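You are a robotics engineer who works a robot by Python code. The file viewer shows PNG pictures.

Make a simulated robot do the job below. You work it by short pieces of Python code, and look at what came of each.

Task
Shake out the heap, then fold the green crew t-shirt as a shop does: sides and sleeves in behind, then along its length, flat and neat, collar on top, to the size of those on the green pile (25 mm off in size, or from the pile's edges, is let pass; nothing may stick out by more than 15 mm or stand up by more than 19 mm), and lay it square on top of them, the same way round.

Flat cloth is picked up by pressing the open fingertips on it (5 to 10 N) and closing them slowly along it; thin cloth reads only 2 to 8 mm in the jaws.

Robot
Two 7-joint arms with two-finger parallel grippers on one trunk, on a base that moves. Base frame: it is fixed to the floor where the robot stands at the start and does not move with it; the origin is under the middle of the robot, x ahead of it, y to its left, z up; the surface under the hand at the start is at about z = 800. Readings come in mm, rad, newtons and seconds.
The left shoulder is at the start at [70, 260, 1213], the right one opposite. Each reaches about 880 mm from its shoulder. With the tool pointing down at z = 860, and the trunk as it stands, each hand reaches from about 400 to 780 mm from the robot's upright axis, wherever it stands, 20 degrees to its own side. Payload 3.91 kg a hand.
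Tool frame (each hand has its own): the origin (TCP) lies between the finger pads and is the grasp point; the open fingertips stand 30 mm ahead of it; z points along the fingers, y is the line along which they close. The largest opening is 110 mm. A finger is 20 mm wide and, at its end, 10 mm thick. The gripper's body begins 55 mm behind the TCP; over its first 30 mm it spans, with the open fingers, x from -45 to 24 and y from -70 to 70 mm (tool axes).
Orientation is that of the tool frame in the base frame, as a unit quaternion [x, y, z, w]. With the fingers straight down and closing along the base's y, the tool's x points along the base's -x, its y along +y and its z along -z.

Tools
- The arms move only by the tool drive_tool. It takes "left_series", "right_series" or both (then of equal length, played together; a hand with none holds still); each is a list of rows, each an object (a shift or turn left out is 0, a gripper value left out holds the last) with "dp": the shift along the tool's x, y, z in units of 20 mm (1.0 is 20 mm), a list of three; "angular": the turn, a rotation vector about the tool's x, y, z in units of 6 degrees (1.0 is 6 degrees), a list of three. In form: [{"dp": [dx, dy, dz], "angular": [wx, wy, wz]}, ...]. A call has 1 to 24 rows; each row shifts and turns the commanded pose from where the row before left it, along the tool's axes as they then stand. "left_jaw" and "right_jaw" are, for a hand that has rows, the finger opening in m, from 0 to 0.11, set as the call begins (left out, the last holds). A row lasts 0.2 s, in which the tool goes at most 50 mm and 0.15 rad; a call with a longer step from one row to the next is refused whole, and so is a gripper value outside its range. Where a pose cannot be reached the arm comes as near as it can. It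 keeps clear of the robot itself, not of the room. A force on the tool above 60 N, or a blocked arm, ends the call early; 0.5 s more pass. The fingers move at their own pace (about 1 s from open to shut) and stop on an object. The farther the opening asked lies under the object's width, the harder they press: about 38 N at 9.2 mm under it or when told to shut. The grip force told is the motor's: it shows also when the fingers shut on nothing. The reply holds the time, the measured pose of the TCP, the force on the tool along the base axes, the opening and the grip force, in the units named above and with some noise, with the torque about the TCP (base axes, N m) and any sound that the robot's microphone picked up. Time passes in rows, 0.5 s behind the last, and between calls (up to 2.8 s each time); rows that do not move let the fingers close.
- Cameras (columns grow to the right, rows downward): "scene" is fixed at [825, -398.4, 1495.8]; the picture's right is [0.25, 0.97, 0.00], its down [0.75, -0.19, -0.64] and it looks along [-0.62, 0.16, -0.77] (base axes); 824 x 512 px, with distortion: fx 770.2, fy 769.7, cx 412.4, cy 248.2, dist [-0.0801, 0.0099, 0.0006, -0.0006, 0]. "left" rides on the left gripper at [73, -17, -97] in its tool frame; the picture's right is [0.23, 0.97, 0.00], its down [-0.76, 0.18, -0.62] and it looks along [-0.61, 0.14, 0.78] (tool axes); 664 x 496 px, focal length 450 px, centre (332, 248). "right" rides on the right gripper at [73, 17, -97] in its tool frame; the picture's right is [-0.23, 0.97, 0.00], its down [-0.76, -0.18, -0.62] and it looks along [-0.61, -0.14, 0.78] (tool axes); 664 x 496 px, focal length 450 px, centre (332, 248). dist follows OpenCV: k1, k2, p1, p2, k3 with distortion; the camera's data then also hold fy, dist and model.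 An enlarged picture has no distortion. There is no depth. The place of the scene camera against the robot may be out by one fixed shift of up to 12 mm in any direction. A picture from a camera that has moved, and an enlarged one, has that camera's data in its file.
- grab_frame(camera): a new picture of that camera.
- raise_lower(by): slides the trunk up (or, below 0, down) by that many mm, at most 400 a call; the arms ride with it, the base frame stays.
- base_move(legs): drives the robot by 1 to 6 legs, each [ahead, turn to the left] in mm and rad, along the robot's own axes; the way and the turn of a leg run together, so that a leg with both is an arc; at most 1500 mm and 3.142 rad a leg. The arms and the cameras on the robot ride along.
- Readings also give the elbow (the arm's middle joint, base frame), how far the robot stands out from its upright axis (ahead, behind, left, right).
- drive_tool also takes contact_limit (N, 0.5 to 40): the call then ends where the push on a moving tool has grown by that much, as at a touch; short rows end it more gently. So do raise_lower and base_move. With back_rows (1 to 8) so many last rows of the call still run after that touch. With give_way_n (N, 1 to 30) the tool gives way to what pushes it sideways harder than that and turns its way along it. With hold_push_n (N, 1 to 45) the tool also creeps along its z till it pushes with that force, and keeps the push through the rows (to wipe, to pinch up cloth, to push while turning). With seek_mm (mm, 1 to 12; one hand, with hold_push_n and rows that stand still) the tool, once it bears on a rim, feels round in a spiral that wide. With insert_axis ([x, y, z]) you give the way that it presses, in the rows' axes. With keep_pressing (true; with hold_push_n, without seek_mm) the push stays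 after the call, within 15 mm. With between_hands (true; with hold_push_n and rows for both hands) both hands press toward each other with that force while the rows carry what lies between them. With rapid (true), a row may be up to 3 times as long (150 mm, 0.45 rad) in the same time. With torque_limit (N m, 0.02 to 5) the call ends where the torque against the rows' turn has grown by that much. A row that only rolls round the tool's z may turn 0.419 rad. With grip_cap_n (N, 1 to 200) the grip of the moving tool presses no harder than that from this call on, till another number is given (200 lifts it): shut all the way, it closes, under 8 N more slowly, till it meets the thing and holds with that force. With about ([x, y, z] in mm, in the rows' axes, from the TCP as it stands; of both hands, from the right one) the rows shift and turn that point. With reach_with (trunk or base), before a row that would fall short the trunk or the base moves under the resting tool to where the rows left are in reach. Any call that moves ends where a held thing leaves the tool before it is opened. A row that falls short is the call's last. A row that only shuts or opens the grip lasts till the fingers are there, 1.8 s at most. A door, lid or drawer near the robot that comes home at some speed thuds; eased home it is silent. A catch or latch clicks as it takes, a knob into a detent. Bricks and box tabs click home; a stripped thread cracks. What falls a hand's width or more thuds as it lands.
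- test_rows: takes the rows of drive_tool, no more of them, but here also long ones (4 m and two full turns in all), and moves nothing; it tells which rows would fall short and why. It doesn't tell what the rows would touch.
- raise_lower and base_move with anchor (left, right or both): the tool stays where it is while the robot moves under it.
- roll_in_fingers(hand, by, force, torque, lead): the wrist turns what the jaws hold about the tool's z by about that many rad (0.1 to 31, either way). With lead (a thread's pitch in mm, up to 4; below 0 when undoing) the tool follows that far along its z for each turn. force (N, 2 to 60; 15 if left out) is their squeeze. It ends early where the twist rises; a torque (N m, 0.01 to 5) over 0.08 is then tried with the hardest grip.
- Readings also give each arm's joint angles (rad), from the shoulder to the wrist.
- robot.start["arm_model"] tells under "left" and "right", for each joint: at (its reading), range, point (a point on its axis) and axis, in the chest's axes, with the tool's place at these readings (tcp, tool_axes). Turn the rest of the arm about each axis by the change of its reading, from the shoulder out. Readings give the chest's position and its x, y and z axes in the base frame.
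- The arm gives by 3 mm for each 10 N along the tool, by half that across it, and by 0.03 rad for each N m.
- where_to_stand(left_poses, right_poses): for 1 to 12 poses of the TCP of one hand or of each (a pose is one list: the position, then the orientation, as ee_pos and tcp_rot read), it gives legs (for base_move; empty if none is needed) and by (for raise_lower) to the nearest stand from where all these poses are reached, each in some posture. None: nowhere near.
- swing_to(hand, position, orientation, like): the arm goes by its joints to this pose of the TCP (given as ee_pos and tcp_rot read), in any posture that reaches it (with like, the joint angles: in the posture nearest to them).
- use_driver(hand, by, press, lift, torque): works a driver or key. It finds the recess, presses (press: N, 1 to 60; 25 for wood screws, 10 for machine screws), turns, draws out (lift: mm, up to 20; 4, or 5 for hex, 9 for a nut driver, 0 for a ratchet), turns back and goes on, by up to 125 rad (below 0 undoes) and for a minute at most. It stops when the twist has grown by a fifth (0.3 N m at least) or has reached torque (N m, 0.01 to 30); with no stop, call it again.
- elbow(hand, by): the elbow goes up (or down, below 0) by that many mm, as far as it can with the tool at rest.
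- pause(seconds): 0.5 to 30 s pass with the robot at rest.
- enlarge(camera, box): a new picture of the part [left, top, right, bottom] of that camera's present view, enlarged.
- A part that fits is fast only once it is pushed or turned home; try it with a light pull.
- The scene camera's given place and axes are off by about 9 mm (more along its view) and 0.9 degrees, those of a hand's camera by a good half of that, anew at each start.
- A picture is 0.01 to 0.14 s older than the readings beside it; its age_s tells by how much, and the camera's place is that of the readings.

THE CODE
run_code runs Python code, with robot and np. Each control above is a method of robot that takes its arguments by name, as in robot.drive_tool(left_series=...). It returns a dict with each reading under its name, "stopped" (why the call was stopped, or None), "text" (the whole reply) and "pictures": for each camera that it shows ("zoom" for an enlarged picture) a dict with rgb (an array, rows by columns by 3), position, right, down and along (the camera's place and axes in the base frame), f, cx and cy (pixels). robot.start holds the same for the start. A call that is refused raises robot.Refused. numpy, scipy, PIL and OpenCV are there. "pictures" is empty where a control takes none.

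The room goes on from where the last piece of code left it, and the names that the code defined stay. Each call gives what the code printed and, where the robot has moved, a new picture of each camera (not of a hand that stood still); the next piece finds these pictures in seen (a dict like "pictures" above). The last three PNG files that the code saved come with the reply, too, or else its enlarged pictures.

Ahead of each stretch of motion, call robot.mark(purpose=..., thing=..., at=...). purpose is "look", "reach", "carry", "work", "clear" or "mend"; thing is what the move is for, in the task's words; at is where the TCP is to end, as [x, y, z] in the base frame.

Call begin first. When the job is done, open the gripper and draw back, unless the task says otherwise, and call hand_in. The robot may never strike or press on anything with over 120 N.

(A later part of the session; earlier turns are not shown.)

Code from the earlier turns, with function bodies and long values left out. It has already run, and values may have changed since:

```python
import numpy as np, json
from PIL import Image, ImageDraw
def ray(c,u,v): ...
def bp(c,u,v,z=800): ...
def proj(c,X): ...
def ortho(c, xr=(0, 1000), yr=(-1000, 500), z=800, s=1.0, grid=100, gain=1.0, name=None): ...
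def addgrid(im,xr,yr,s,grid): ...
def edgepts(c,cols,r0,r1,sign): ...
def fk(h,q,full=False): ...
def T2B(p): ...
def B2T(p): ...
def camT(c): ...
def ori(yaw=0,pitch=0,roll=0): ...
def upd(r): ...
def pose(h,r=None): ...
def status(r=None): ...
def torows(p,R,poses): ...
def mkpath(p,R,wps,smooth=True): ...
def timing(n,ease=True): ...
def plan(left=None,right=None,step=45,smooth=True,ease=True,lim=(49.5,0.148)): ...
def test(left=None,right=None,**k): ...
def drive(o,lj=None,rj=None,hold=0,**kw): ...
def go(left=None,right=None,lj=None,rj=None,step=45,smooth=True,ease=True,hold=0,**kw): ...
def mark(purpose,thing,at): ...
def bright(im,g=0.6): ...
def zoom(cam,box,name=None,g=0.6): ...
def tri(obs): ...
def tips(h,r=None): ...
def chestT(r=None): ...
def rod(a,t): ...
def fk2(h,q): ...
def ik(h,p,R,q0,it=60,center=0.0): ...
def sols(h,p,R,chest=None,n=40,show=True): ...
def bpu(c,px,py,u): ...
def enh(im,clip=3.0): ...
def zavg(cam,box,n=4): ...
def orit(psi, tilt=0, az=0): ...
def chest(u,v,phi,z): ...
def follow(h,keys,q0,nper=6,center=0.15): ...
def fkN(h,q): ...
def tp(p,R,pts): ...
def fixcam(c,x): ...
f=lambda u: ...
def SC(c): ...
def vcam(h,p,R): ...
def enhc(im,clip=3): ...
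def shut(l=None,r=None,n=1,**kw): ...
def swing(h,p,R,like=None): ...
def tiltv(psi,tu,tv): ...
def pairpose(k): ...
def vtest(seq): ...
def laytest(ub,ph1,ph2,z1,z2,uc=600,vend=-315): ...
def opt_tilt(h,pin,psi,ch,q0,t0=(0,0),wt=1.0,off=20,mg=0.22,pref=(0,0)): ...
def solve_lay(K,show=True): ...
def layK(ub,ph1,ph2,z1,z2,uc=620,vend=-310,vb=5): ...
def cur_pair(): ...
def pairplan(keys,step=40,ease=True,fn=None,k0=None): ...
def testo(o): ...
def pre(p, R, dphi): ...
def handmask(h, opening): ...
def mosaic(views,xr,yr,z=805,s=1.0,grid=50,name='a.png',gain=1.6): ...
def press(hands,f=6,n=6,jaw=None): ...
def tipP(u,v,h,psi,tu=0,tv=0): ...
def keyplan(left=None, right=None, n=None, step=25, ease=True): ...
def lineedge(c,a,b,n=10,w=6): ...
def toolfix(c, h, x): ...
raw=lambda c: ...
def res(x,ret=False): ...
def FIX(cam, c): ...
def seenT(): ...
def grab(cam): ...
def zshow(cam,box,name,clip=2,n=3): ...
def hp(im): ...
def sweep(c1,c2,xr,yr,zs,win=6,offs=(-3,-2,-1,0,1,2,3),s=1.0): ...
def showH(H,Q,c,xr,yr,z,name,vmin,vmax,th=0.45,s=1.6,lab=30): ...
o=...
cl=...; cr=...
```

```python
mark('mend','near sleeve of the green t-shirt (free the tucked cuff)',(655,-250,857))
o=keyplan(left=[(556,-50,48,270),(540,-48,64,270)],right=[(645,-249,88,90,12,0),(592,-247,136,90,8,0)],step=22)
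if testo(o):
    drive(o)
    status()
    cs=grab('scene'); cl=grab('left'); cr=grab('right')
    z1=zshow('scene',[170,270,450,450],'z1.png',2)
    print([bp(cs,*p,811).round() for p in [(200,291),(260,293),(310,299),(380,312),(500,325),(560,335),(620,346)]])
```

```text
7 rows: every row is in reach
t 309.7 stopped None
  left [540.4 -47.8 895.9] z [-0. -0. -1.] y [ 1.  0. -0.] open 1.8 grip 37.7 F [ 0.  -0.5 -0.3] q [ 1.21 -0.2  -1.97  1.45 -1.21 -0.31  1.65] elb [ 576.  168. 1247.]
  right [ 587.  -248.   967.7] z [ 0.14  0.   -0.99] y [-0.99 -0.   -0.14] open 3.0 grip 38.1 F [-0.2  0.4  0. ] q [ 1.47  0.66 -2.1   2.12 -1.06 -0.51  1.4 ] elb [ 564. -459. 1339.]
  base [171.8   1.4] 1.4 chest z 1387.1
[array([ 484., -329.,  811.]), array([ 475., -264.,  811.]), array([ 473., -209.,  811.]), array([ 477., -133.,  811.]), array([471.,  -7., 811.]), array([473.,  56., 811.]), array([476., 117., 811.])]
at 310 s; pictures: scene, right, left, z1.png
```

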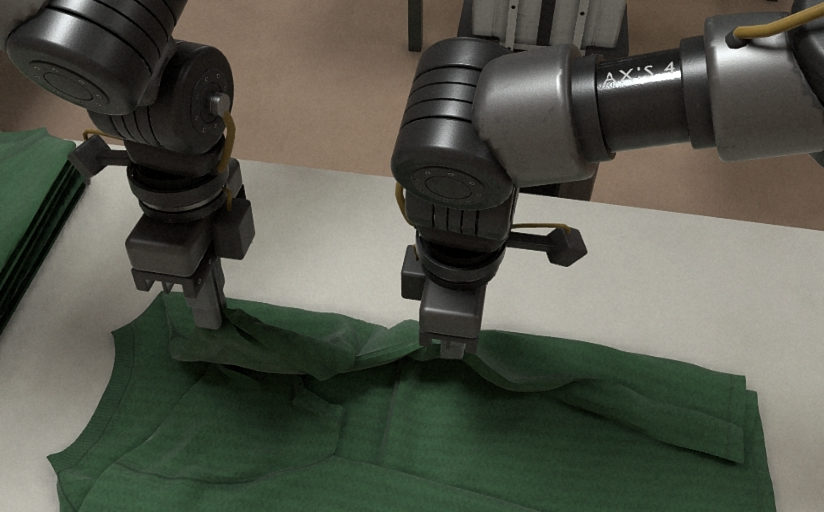

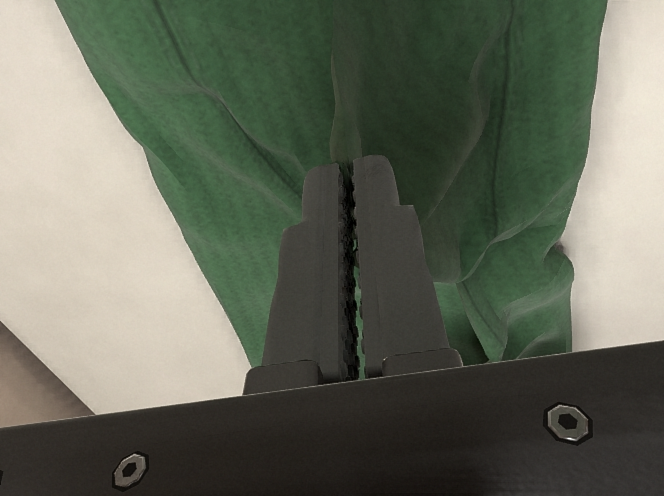

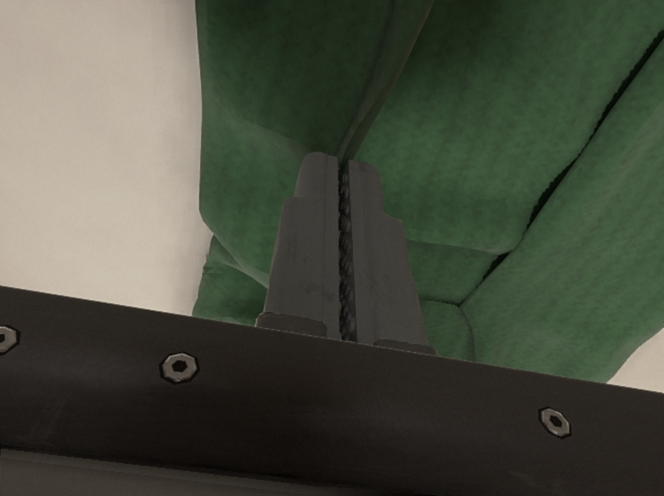

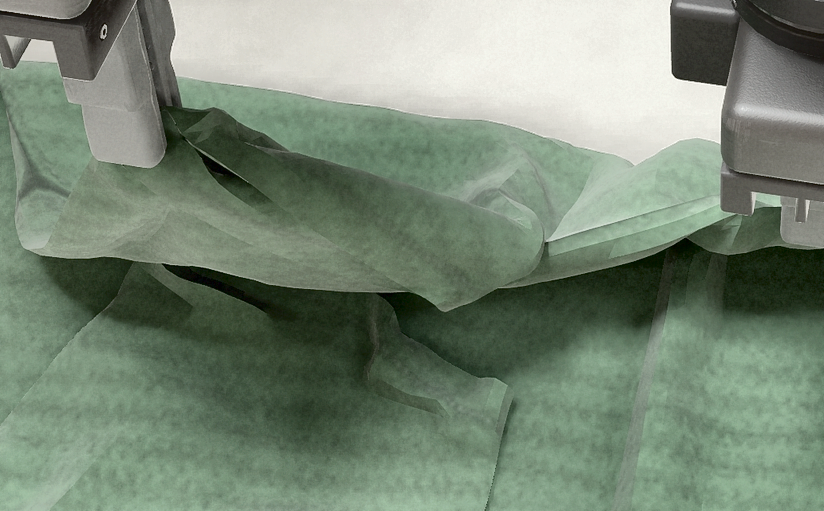

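```python
z3=zshow('right',[380,170,620,370],'z3.png',3)
print(tri([(z1,545,243),(cr,458,283)]))
for z in (820,830,840,850,860): print(z,bp(z1,445,310,z).round(), proj(cr,bp(z1,445,310,z)), bp(z1,545,243,z).round())
```

```text
(array([ 563.6, -134.2,  865.8]), [1.9, 1.9])
820 [ 571. -172.  820.] [433.18141868 183.91817146] [ 539. -143.  820.]
830 [ 577. -169.  830.] [424.77026547 197.4297497 ] [ 545. -142.  830.]
840 [ 582. -167.  840.] [416.05163564 211.43525476] [ 551. -140.  840.]
850 [ 587. -165.  850.] [407.00835522 225.96227475] [ 556. -138.  850.]
860 [ 593. -162.  860.] [397.62194694 241.04049132] [ 562. -136.  860.]
at 310 s; pictures: z3.png
```

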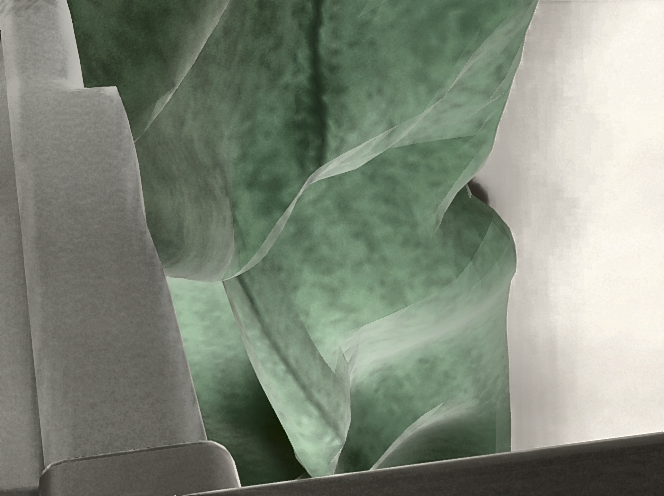

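```python
mark('work','near side and sleeve of the green t-shirt (fold in)',(652,-249,860))
o=keyplan(left=[(549,-47,57,270),(555,-47,40,270),(551,-47,15,270)],right=[(636,-248,106,90,12,0),(662,-249,60,90,18,0),(659,-249,29,90,22,0)],step=16)
if testo(o):
    drive(o)
    status()
    cs=grab('scene'); cl=grab('left'); cr=grab('right')
    z1=zshow('scene',[170,290,450,480],'z1.png',2)
    mosaic([(cs,None,0)],(400,800),(-450,300),z=812,s=1.6,name='m.png');
```

```text
10 rows: every row is in reach
t 312.3 stopped None
  left [550.9 -47.  846.8] z [ 0. -0. -1.] y [ 1. -0.  0.] open 1.8 grip 37.2 F [ 0.3 -0.3  0.7] q [ 1.13 -0.22 -2.03  1.27 -1.11 -0.32  1.5 ] elb [ 561.  162. 1219.]
  right [ 647.5 -248.8  858.4] z [ 0.37 -0.   -0.93] y [-0.93  0.   -0.37] open 3.0 grip 38.2 F [-0.4  0.5  0.2] q [ 1.21  0.63 -2.13  1.77 -0.6  -0.76  0.95] elb [ 546. -449. 1257.]
  base [171.8   1.4] 1.4 chest z 1387.1
at 312 s; pictures: scene, right, left, z1.png, m.png
```

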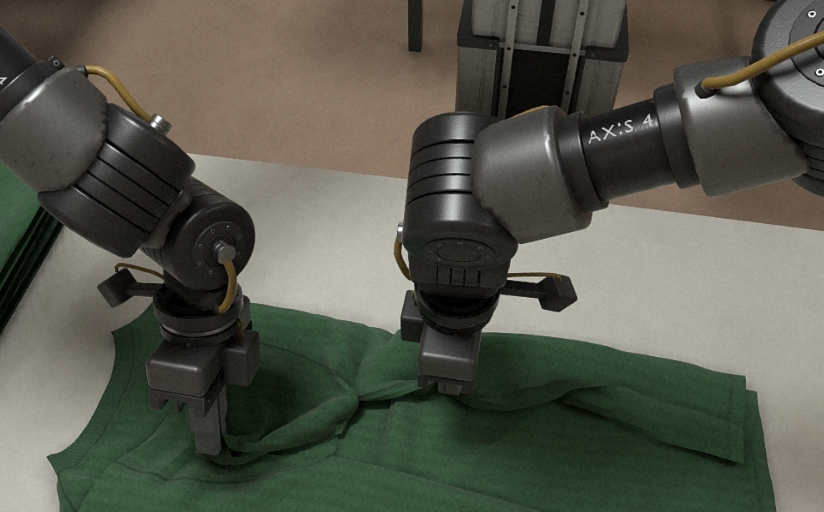

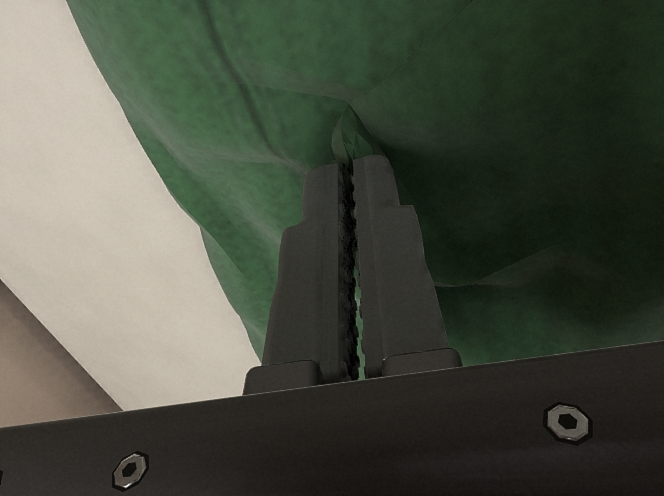

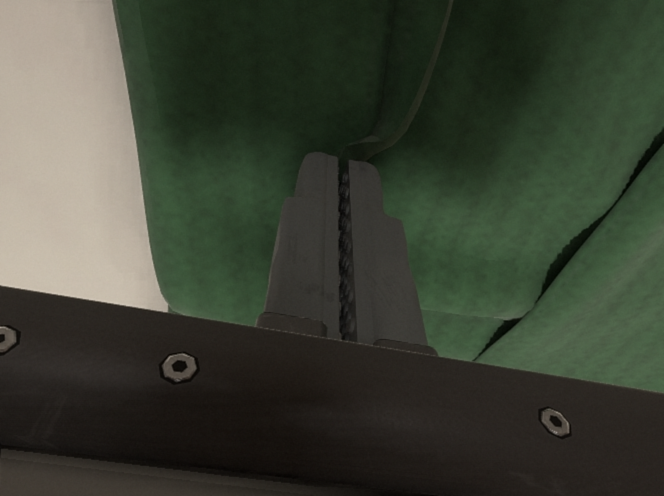

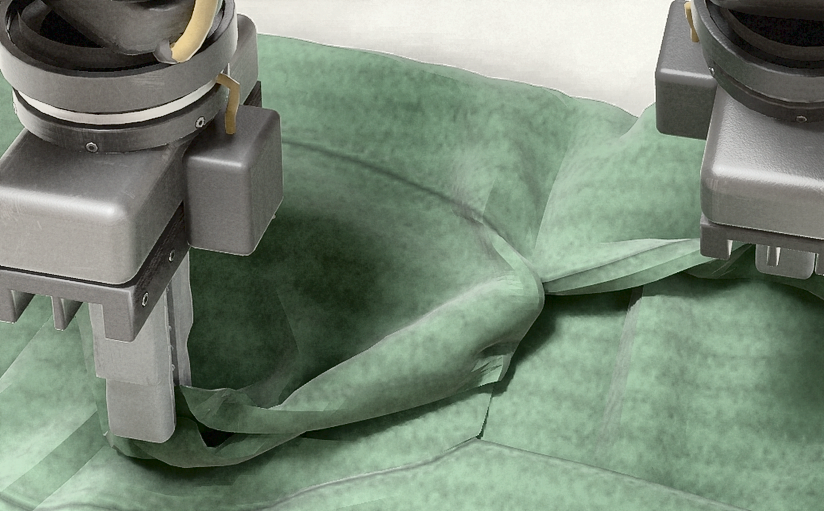

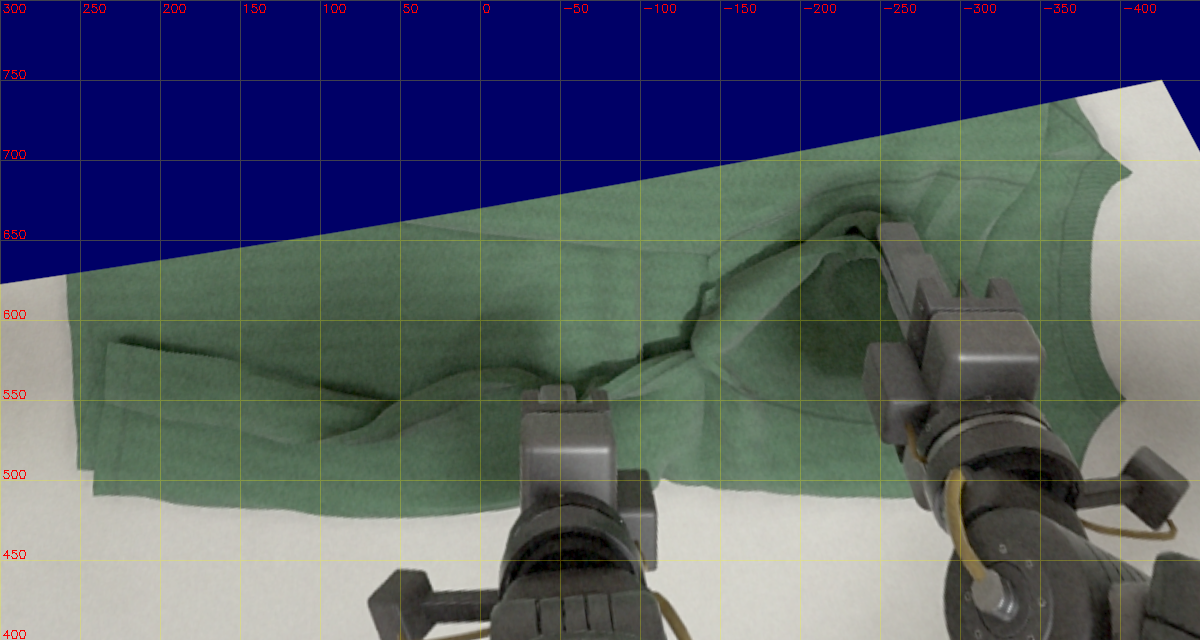

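```python
o=keyplan(left=[(566,-48,14,270)],right=[(664,-250,28,90,24,0)],step=8); drive(o)
mark('clear','near side and sleeve of the green t-shirt',(690,-262,930))
shut(l=24,r=26)
o=keyplan(left=[(585,-46,13,270),(602,-42,16,270),(600,-10,50,270),(545,70,75,270)],right=[(685,-247,29,90,22,0),(706,-243,31,90,18,0),(712,-255,65,90,12,0),(680,-300,150,90,0,0)],step=20)
if testo(o):
    drive(o)
    status()
    cs=grab('scene'); cl=grab('left'); cr=grab('right')
    Image.fromarray(enhc(cs['rgb'],2)).resize((1236,768)).save('s.png')
    Image.fromarray(np.hstack([enhc(cl['rgb'],2),enhc(cr['rgb'],2)])).save('h.png')
    mosaic([(cr,'right',26),(cl,'left',24),(cs,None,0)],(400,800),(-450,300),z=812,s=1.6,name='m.png');
```

```text
12 rows: every row is in reach
t 316.7 stopped None
  left [544.8  70.7 907. ] z [ 0. -0. -1.] y [ 1. -0.  0.] open 23.8 grip 0.1 F [ 0.2 -0.1  0. ] q [ 1.26  0.1  -1.99  1.78 -1.19 -0.4   1.65] elb [ 594.  283. 1260.]
  right [ 680.1 -299.5  981.9] z [ 0. -0. -1.] y [-1. -0. -0.] open 26.0 grip 0.0 F [-0.3  0.1 -0.1] q [ 1.54  0.69 -2.05  1.71 -1.08 -0.09  1.02] elb [ 562. -467. 1361.]
  base [171.8   1.4] 1.4 chest z 1386.3
at 317 s; pictures: scene, right, left, s.png, h.png, m.png
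```

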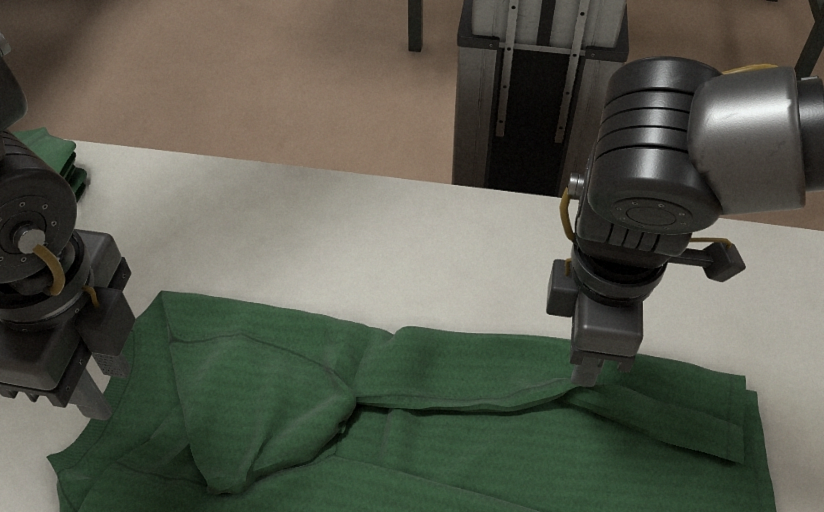

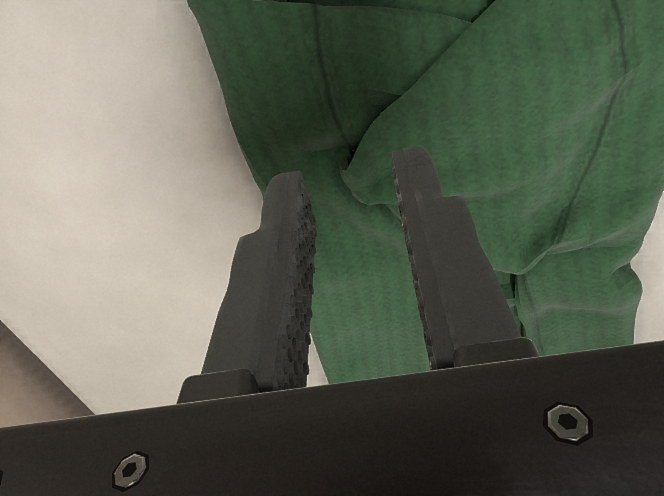

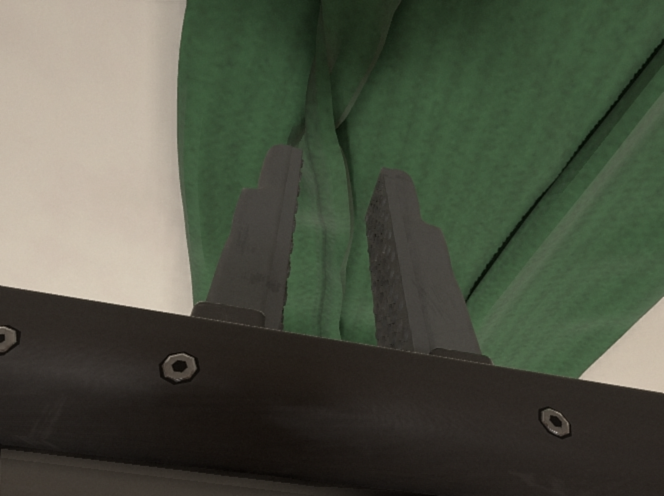

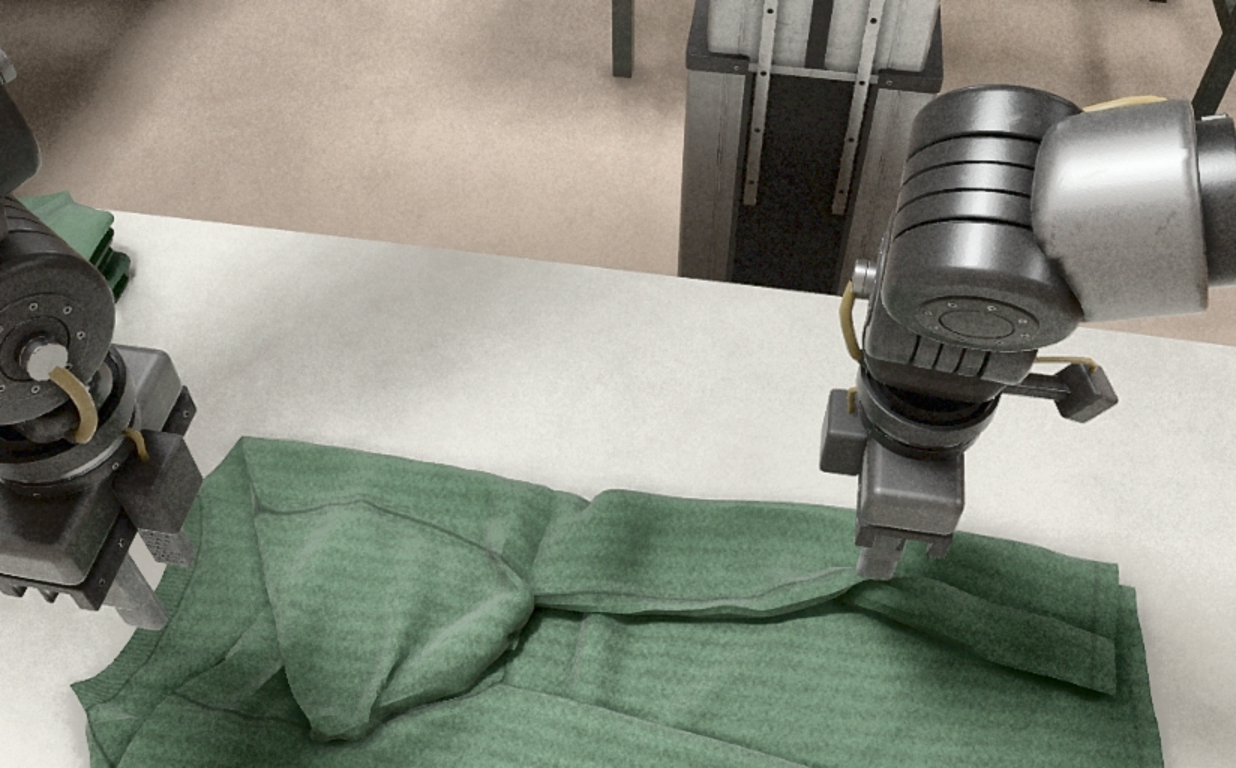

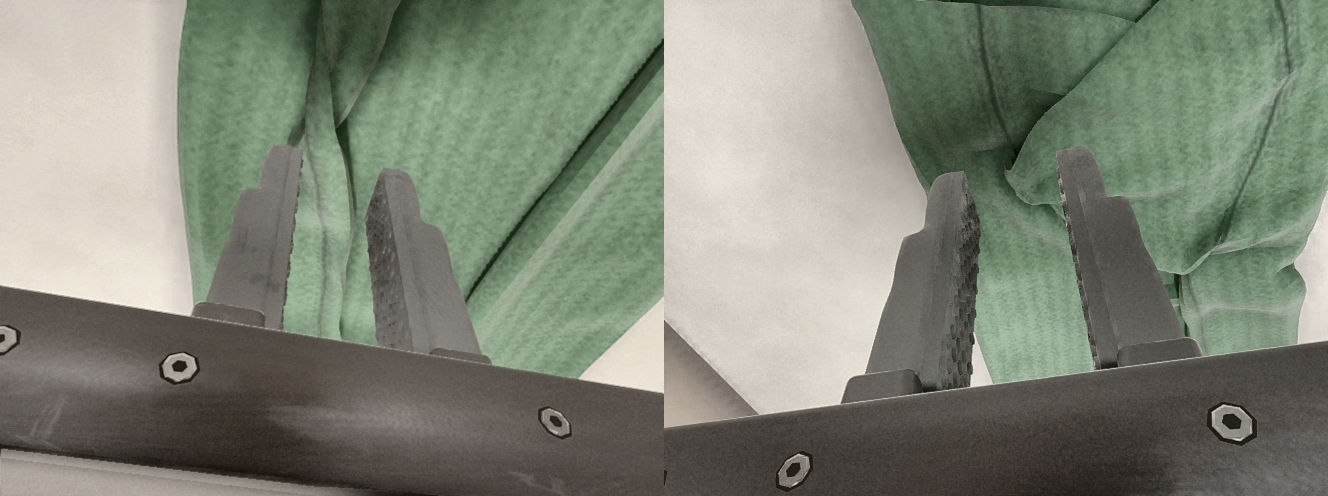

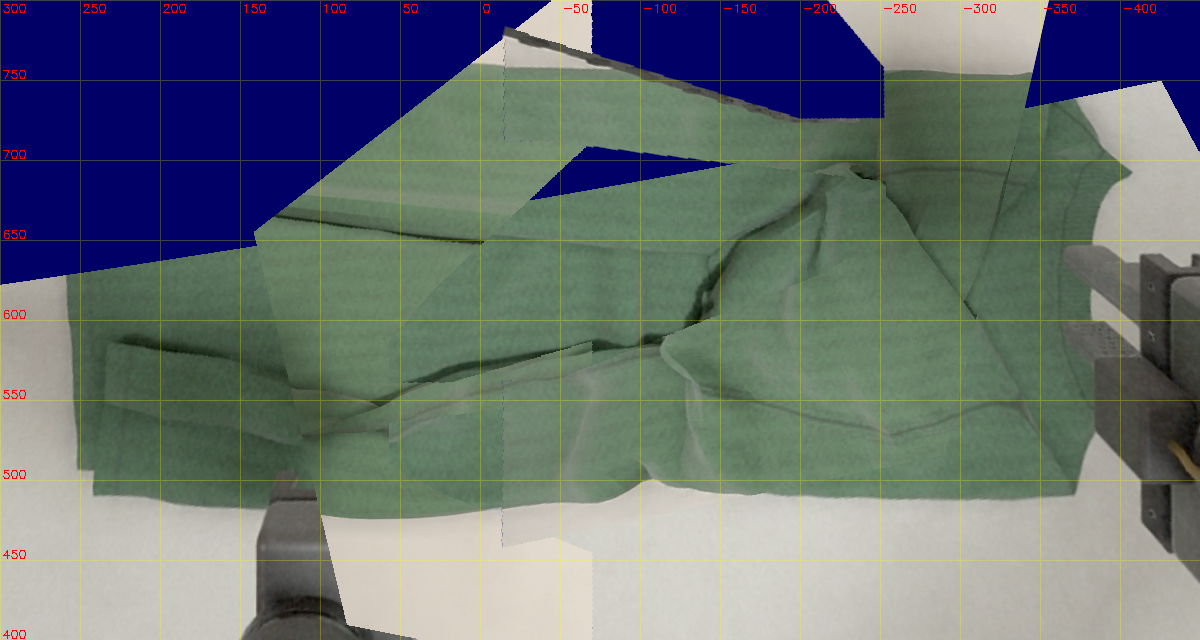

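```python
zs=zshow('scene',[130,280,450,512],'z1.png',2)
zr=FIX('right',zavg('right',[170,0,664,370],3))
H,Q=sweep(zs,zr,(470,770),(-370,-40),list(range(801,865,2)),win=5)
showH(H,Q,zs,(470,770),(-370,-40),820,'H.png',801,851,s=2.0,lab=20)
zs2=FIX('scene',zavg('scene',[430,300,790,512],3)); zl=FIX('left',zavg('left',[150,0,664,380],3))
H2,Q2=sweep(zs2,zl,(460,700),(-60,160),list(range(801,845,2)),win=5)
showH(H2,Q2,zl,(460,700),(-60,160),812,'H2.png',801,841,s=2.6,lab=18)
```

```text
offset 2 score 0.41 parallax 1.01
offset 0 score 0.49 parallax 1.02
at 317 s; pictures: z1.png, H.png, H2.png
```

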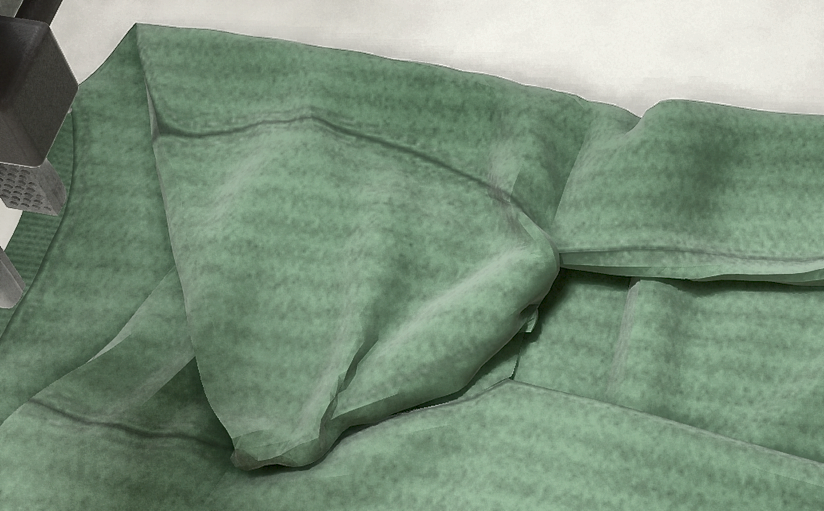

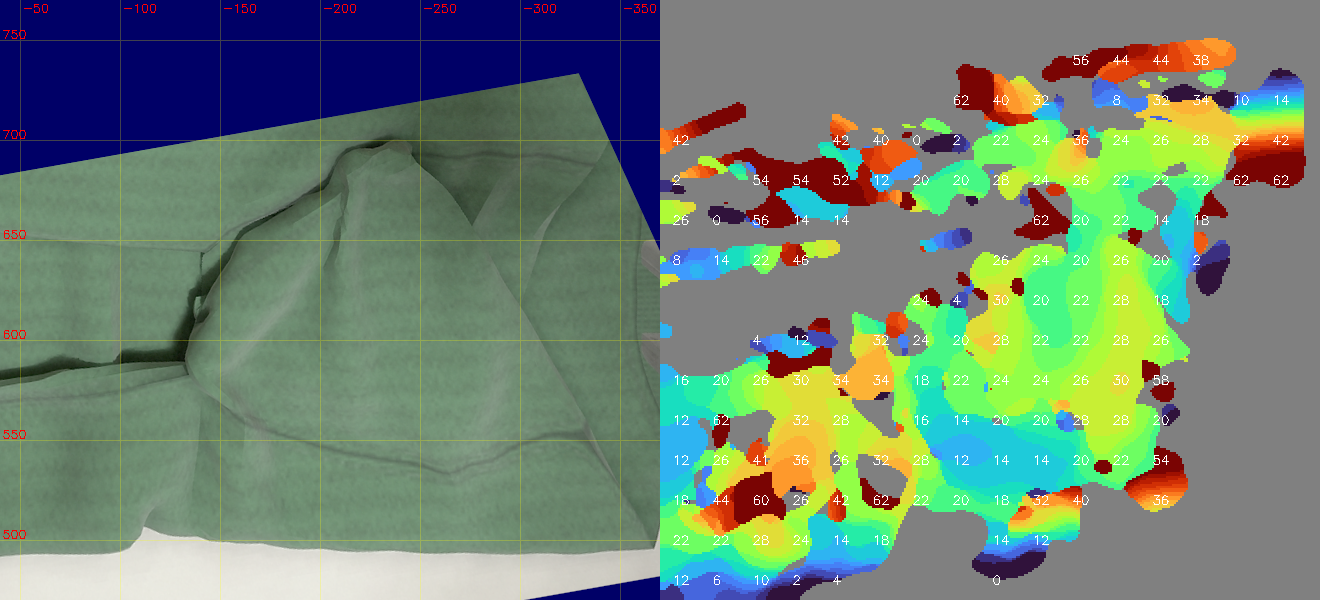

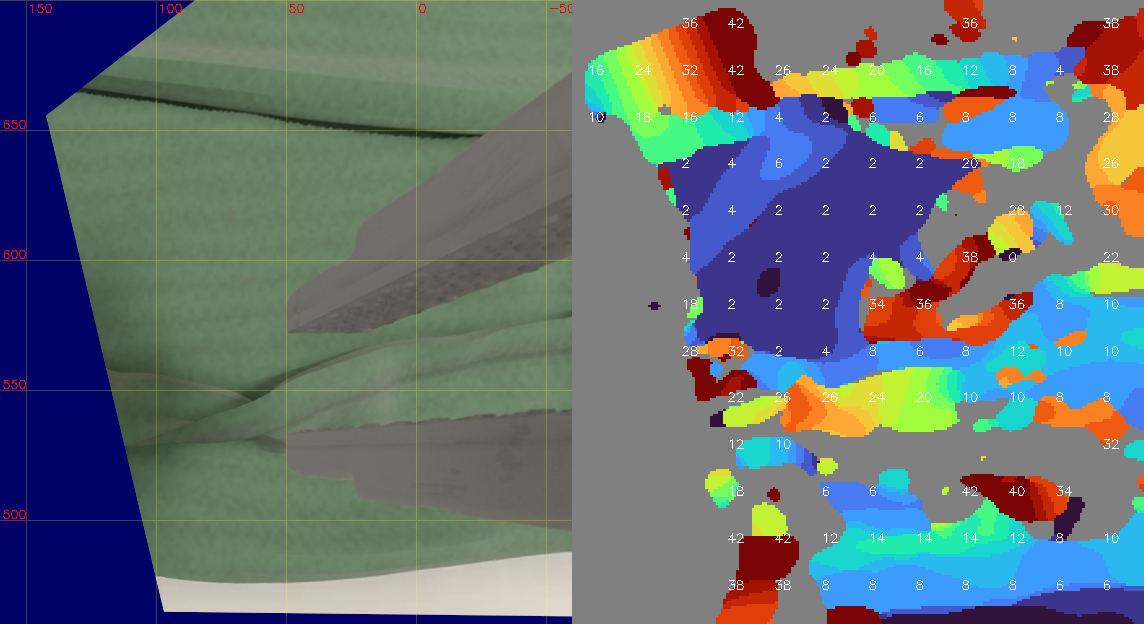

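```python
mark('work','near flap of the green t-shirt (smooth flat)',(640,240,842))
o=keyplan(left=[(516,70,40,270),(512,74,9,270)],step=20); drive(o,lj=0)
o=keyplan(left=[(545,103,8,270),(582,148,7,270),(614,195,7,270),(640,226,8,270),(650,245,45,270),(620,255,120,270)],step=17)
if testo(o):
    drive(o)
    status()
    cs=grab('scene'); cl=grab('left'); cr=grab('right')
    Image.fromarray(enhc(cs['rgb'],2)).resize((1236,768)).save('s.png')
    mosaic([(cl,'left',0),(cs,None,0),(cr,'right',26)],(400,800),(-450,300),z=812,s=1.6,name='m.png');
```

```text
21 rows: every row is in reach
t 322.8 stopped None
  left [619.2 254.8 951.8] z [-0. -0. -1.] y [ 1. -0. -0.] open 0.0 grip 29.7 F [ 0.3 -0.3  0. ] q [ 1.47  0.56 -2.08  1.85 -1.04 -0.23  1.23] elb [ 566.  449. 1338.]
  right [ 680.1 -299.4  981.6] z [ 0. -0. -1.] y [-1. -0. -0.] open 26.0 grip 0.2 F [-0.2  0.   0. ] q [ 1.54  0.68 -2.05  1.7  -1.08 -0.09  1.02] elb [ 562. -466. 1361.]
  base [171.8   1.4] 1.4 chest z 1386.7
at 323 s; pictures: scene, left, s.png, m.png
```

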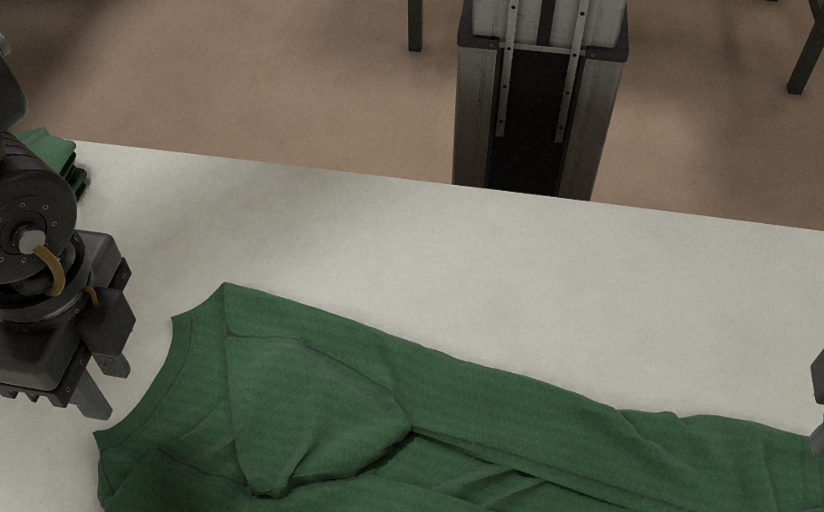

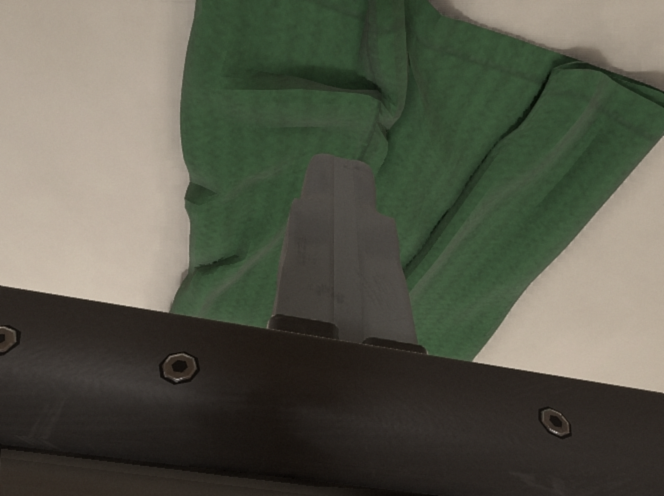

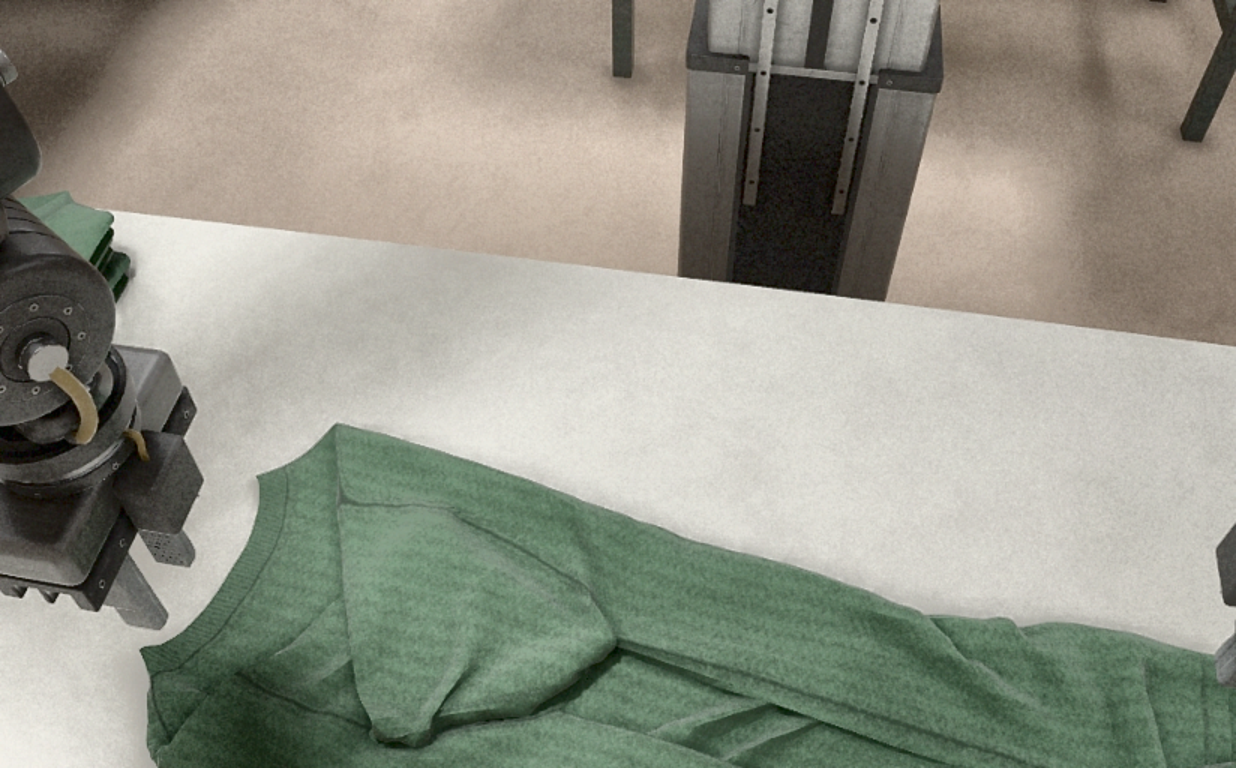

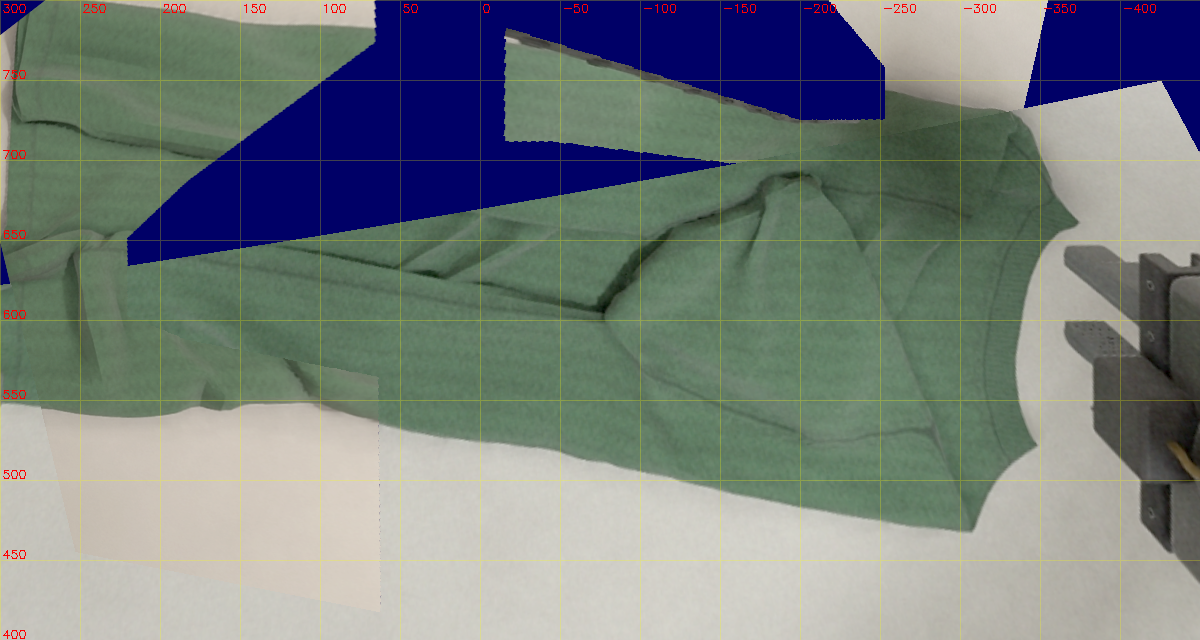

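```python
Image.fromarray(enhc(FIX('left',zavg('left',[0,0,664,496],3))['rgb'],2)).resize((996,744)).save('h.png')
mosaic([(cl,'left',0),(cs,None,0),(cr,'right',26)],(480,860),(0,400),z=810,s=2.2,name='m.png');
import itertools,time
t0=time.time()
for (bu,bv,ph,cz) in [(172,1,20,1386),(172,1,30,1386),(110,0,20,1386),(110,0,30,1330),(110,90,10,1330),(110,90,20,1330)]:
    for lr in (0,20):
        ch=chest(bu,bv,ph,cz)
        seq=[(tipP(740,292,100,172),tipP(560,200,100,172,lr,0),ch),(tipP(765,292,3,172),tipP(585,315,3,172,lr,0),ch)]
        print((bu,bv,ph,cz,lr),vtest(seq)[:260].replace('\n',' | '))
print(time.time()-t0)
```

```text
(172, 1, 20, 1386, 0) left hand would fall short: row 2 (row 2: the arm would meet the other arm; short by 85.0 mm and 0.0 rad; the last pose is in reach with the trunk moved by -50.0 mm; with reach_with the robot looks for a place from which the rows are in reach) | right hand would
(172, 1, 20, 1386, 20) left hand would fall short: row 2 (row 2: joint 3 at its end (1 is at the shoulder); short by 75.0 mm and 0.0 rad; the last pose is in reach with the trunk moved by -50.0 mm; with reach_with the robot looks for a place from which the rows are in reach) | right h
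(172, 1, 30, 1386, 0) left hand would fall short: row 1, 2 (row 1: the arm would meet the other arm; short by 40.0 mm and 0.262 rad; the last pose is in reach with the trunk moved by -200.0 mm; with reach_with the robot looks for a place from which the rows are in reach) | right hand
(172, 1, 30, 1386, 20) left hand would fall short: row 1, 2 (row 1: the arm would meet the other arm; short by 39.0 mm and 0.244 rad; the last pose is in reach with the trunk moved by -200.0 mm; with reach_with the robot looks for a place from which the rows are in reach) | right hand
(110, 0, 20, 1386, 0) left hand would fall short: row 1, 2 (row 1: joint 3 at its end (1 is at the shoulder); short by 49.0 mm and 0.332 rad; the last pose is in reach with the trunk moved by -250.0 mm; with reach_with the robot looks for a place from which the rows are in reach) | r
(110, 0, 20, 1386, 20) left hand would fall short: row 1, 2 (row 1: joint 3 at its end (1 is at the shoulder); short by 49.0 mm and 0.332 rad; the last pose is in reach with the trunk moved by -250.0 mm; with reach_with the robot looks for a place from which the rows are in reach) | r
(110, 0, 30, 1330, 0) left hand would fall short: row 1, 2 (row 1: joint 2, 3 at its end (1 is at the shoulder); short by 88.0 mm and 0.489 rad; no clear posture reaches the last pose from here; it does with the base 200.0 mm ahead and 0.0 to the left; with reach_with the robot loo
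(110, 0, 30, 1330, 20) left hand would fall short: row 1, 2 (row 1: joint 2, 3 at its end (1 is at the shoulder); short by 88.0 mm and 0.489 rad; no clear posture reaches the last pose from here; it does with the base 200.0 mm ahead and 0.0 to the left; with reach_with the robot loo
(110, 90, 10, 1330, 0) left hand would fall short: row 2 (row 2: joint 3 at its end (1 is at the shoulder); short by 70.0 mm and 0.0 rad; the last pose is in reach with the trunk moved by -50.0 mm; with reach_with the robot looks for a place from which the rows are in reach) | right h
(110, 90, 10, 1330, 20) left hand would fall short: row 2 (row 2: the arm would meet the other arm; short by 71.0 mm and 0.0 rad; the last pose is in reach with the trunk moved by -50.0 mm; with reach_with the robot looks for a place from which the rows are in reach) | right hand would
(110, 90, 20, 1330, 0) left hand would fall short: row 1, 2 (row 1: joint 2, 3 at its end (1 is at the shoulder); short by 39.0 mm and 0.227 rad; the last pose is in reach with the trunk moved by -200.0 mm; with reach_with the robot looks for a place from which the rows are in reach
(110, 90, 20, 1330, 20) left hand would fall short: row 1, 2 (row 1: joint 2, 3 at its end (1 is at the shoulder); short by 39.0 mm and 0.227 rad; the last pose is in reach with the trunk moved by -200.0 mm; with reach_with the robot looks for a place from which the rows are in reach
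4.4293248653411865
at 323 s; pictures: scene, h.png, m.png
```

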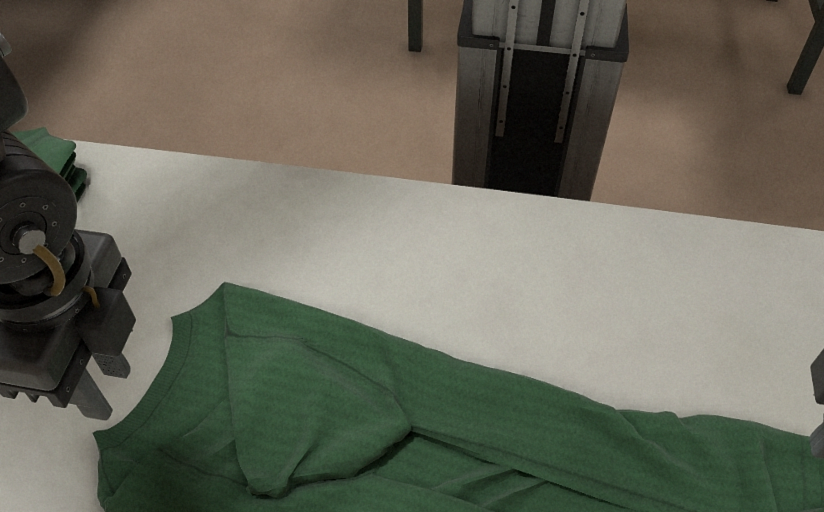

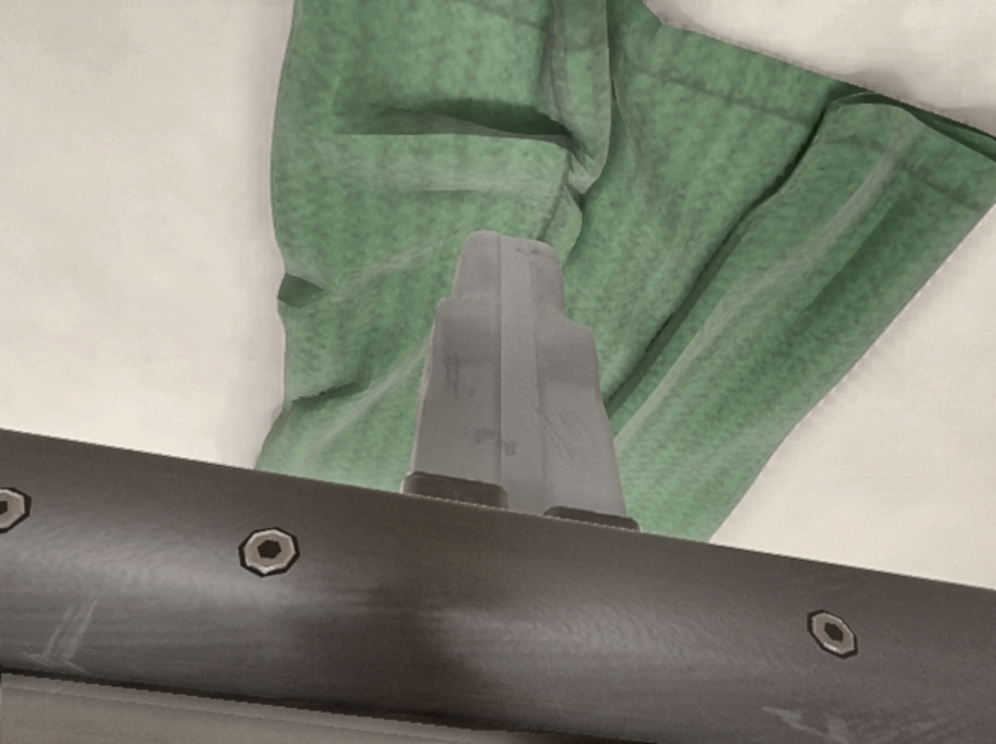

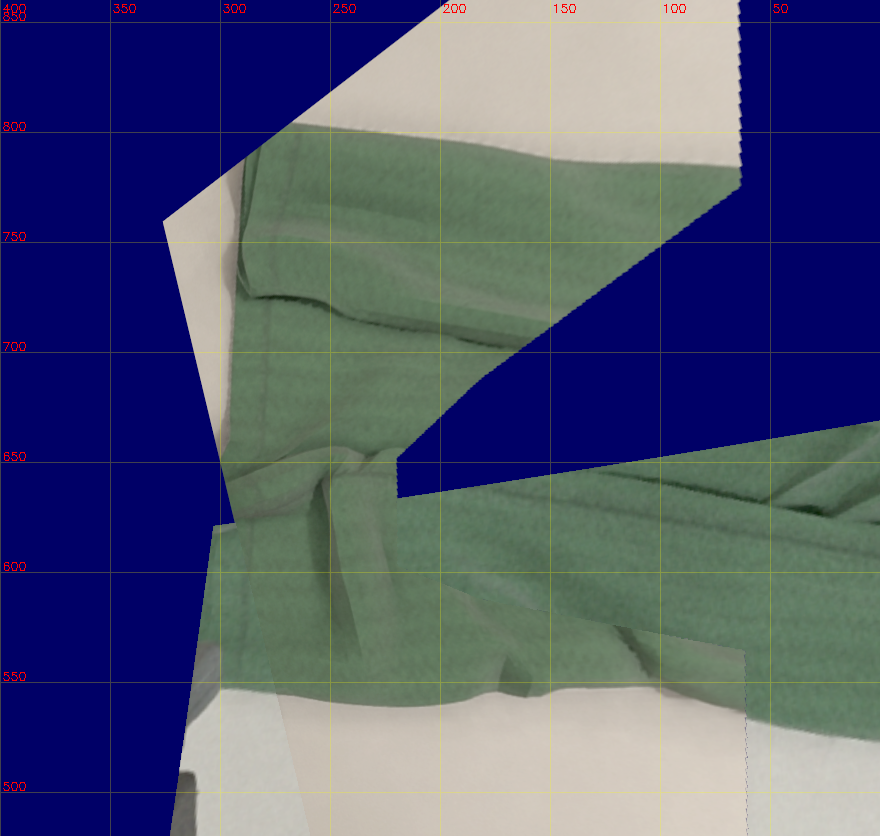

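```python
import re
def short(t):
    if 'every row' in t: return 'OK'
    out=[]
    for l in t.split('\n'):
        m=re.match(r'(\w+) hand would fall short: row ([\d, to]+) \(row \d+: ([^;]+); short by ([\d.]+) mm and ([\d.]+) rad',l)
        if m: out.append('%s r%s %s %s/%s'%(m.group(1)[0],m.group(2),m.group(3)[:32],m.group(4),m.group(5)))
        else: out.append(l[:80])
    return ' | '.join(out)
def chp(ch,x,y,h,psi,tu=0,tv=0):
    ph=np.degrees(np.arctan2(ch[1][1,0],ch[1][0,0])); p=ch[0]+ch[1]@np.array([x,y,0]); return tipP(p[0],p[1],h,psi+ph,tu,tv)
t0=time.time()
for (bu,bv,ph,cz) in [(172,1,10,1300),(172,1,20,1300),(172,1,30,1300),(172,1,20,1230),(120,0,15,1250),(120,0,25,1250),(110,100,0,1270),(110,100,10,1270),(110,100,20,1270),(60,160,0,1230),(60,160,10,1230)]:
    for lr in (0,20):
        ch=chest(bu,bv,ph,cz)
        seq=[(chp(ch,560,250,120,172-ph),chp(ch,480,-150,120,172-ph),ch),(tipP(765,292,60,172),chp(ch,440,-30,100,172-ph,lr,0),ch),(tipP(765,292,3,172),tipP(585,305,60,172,lr,0),ch),(tipP(765,292,3,172),tipP(585,305,3,172,lr,0),ch)]
        print((bu,bv,ph,cz,lr),short(vtest(seq)))
print(time.time()-t0)
```

```text
(172, 1, 10, 1300, 0) r r3, 4 joint 2, 5 at its end (1 is at t 88.0/0.0
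(172, 1, 10, 1300, 20) r r3, 4 joint 2, 5 at its end (1 is at t 105.0/0.0
(172, 1, 20, 1300, 0) l r3, 4 joint 3 at its end (1 is at the  36.0/0.0 | r r3, 4 the arm would meet the other arm 134.0/0.0
(172, 1, 20, 1300, 20) l r3, 4 joint 3 at its end (1 is at the  36.0/0.0 | r r3, 4 the arm would meet the other arm 153.0/0.0
(172, 1, 30, 1300, 0) l r2, 3, 4 joint 3 at its end (1 is at the  57.0/0.0 | r r2, 3 the arm would meet the other arm 16.0/0.0
(172, 1, 30, 1300, 20) l r2, 3, 4 joint 3 at its end (1 is at the  57.0/0.0 | r r2, 3 the arm would meet the other arm 12.0/0.035
(172, 1, 20, 1230, 0) r r3, 4 the arm would meet the other arm 111.0/0.0
(172, 1, 20, 1230, 20) r r3, 4 the arm would meet the other arm 106.0/0.0
(120, 0, 15, 1250, 0) l r2, 3, 4 joint 3 at its end (1 is at the  13.0/0.0 | r r3, 4 the arm would meet the other arm 131.0/0.0
(120, 0, 15, 1250, 20) l r2, 3, 4 joint 3 at its end (1 is at the  13.0/0.0 | r r3, 4 the arm would meet the other arm 164.0/0.0
(120, 0, 25, 1250, 0) l r2, 3, 4 joint 3 at its end (1 is at the  75.0/0.0 | r r3 the arm would meet the other arm 112.0/0.0
(120, 0, 25, 1250, 20) l r2, 3, 4 joint 3 at its end (1 is at the  75.0/0.0 | r r3 the arm would meet the other arm 152.0/0.0
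(110, 100, 0, 1270, 0) r r3, 4 joint 2, 5 at its end (1 is at t 66.0/0.0
(110, 100, 0, 1270, 20) r r3, 4 joint 2, 5 at its end (1 is at t 57.0/0.0
(110, 100, 10, 1270, 0) l r2, 3, 4 joint 3 at its end (1 is at the  9.0/0.0 | r r3, 4 the arm would meet the other arm 111.0/0.0
(110, 100, 10, 1270, 20) l r2, 3, 4 joint 3 at its end (1 is at the  9.0/0.0 | r r3 the arm would meet the other arm 142.0/0.0
(110, 100, 20, 1270, 0) l r2, 3, 4 joint 3 at its end (1 is at the  70.0/0.0 | r r3 the arm would meet the other arm 94.0/0.0
(110, 100, 20, 1270, 20) l r2, 3, 4 joint 3 at its end (1 is at the  70.0/0.0 | r r2, 3 the arm would meet the other arm 18.0/0.052
(60, 160, 0, 1230, 0) l r2, 3, 4 joint 3 at its end (1 is at the  12.0/0.0 | r r3, 4 the arm would meet the other arm 82.0/0.0
(60, 160, 0, 1230, 20) l r2, 3, 4 joint 3 at its end (1 is at the  12.0/0.0 | r r3, 4 the arm would meet the other arm 93.0/0.0
(60, 160, 10, 1230, 0) l r2, 3, 4 joint 3 at its end (1 is at the  73.0/0.0 | r r3, 4 the arm would meet the other arm 77.0/0.0
(60, 160, 10, 1230, 20) l r2, 3, 4 joint 3 at its end (1 is at the  73.0/0.0 | r r3, 4 the arm would meet the other arm 103.0/0.0
9.06984806060791
at 323 s; pictures: scene
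```

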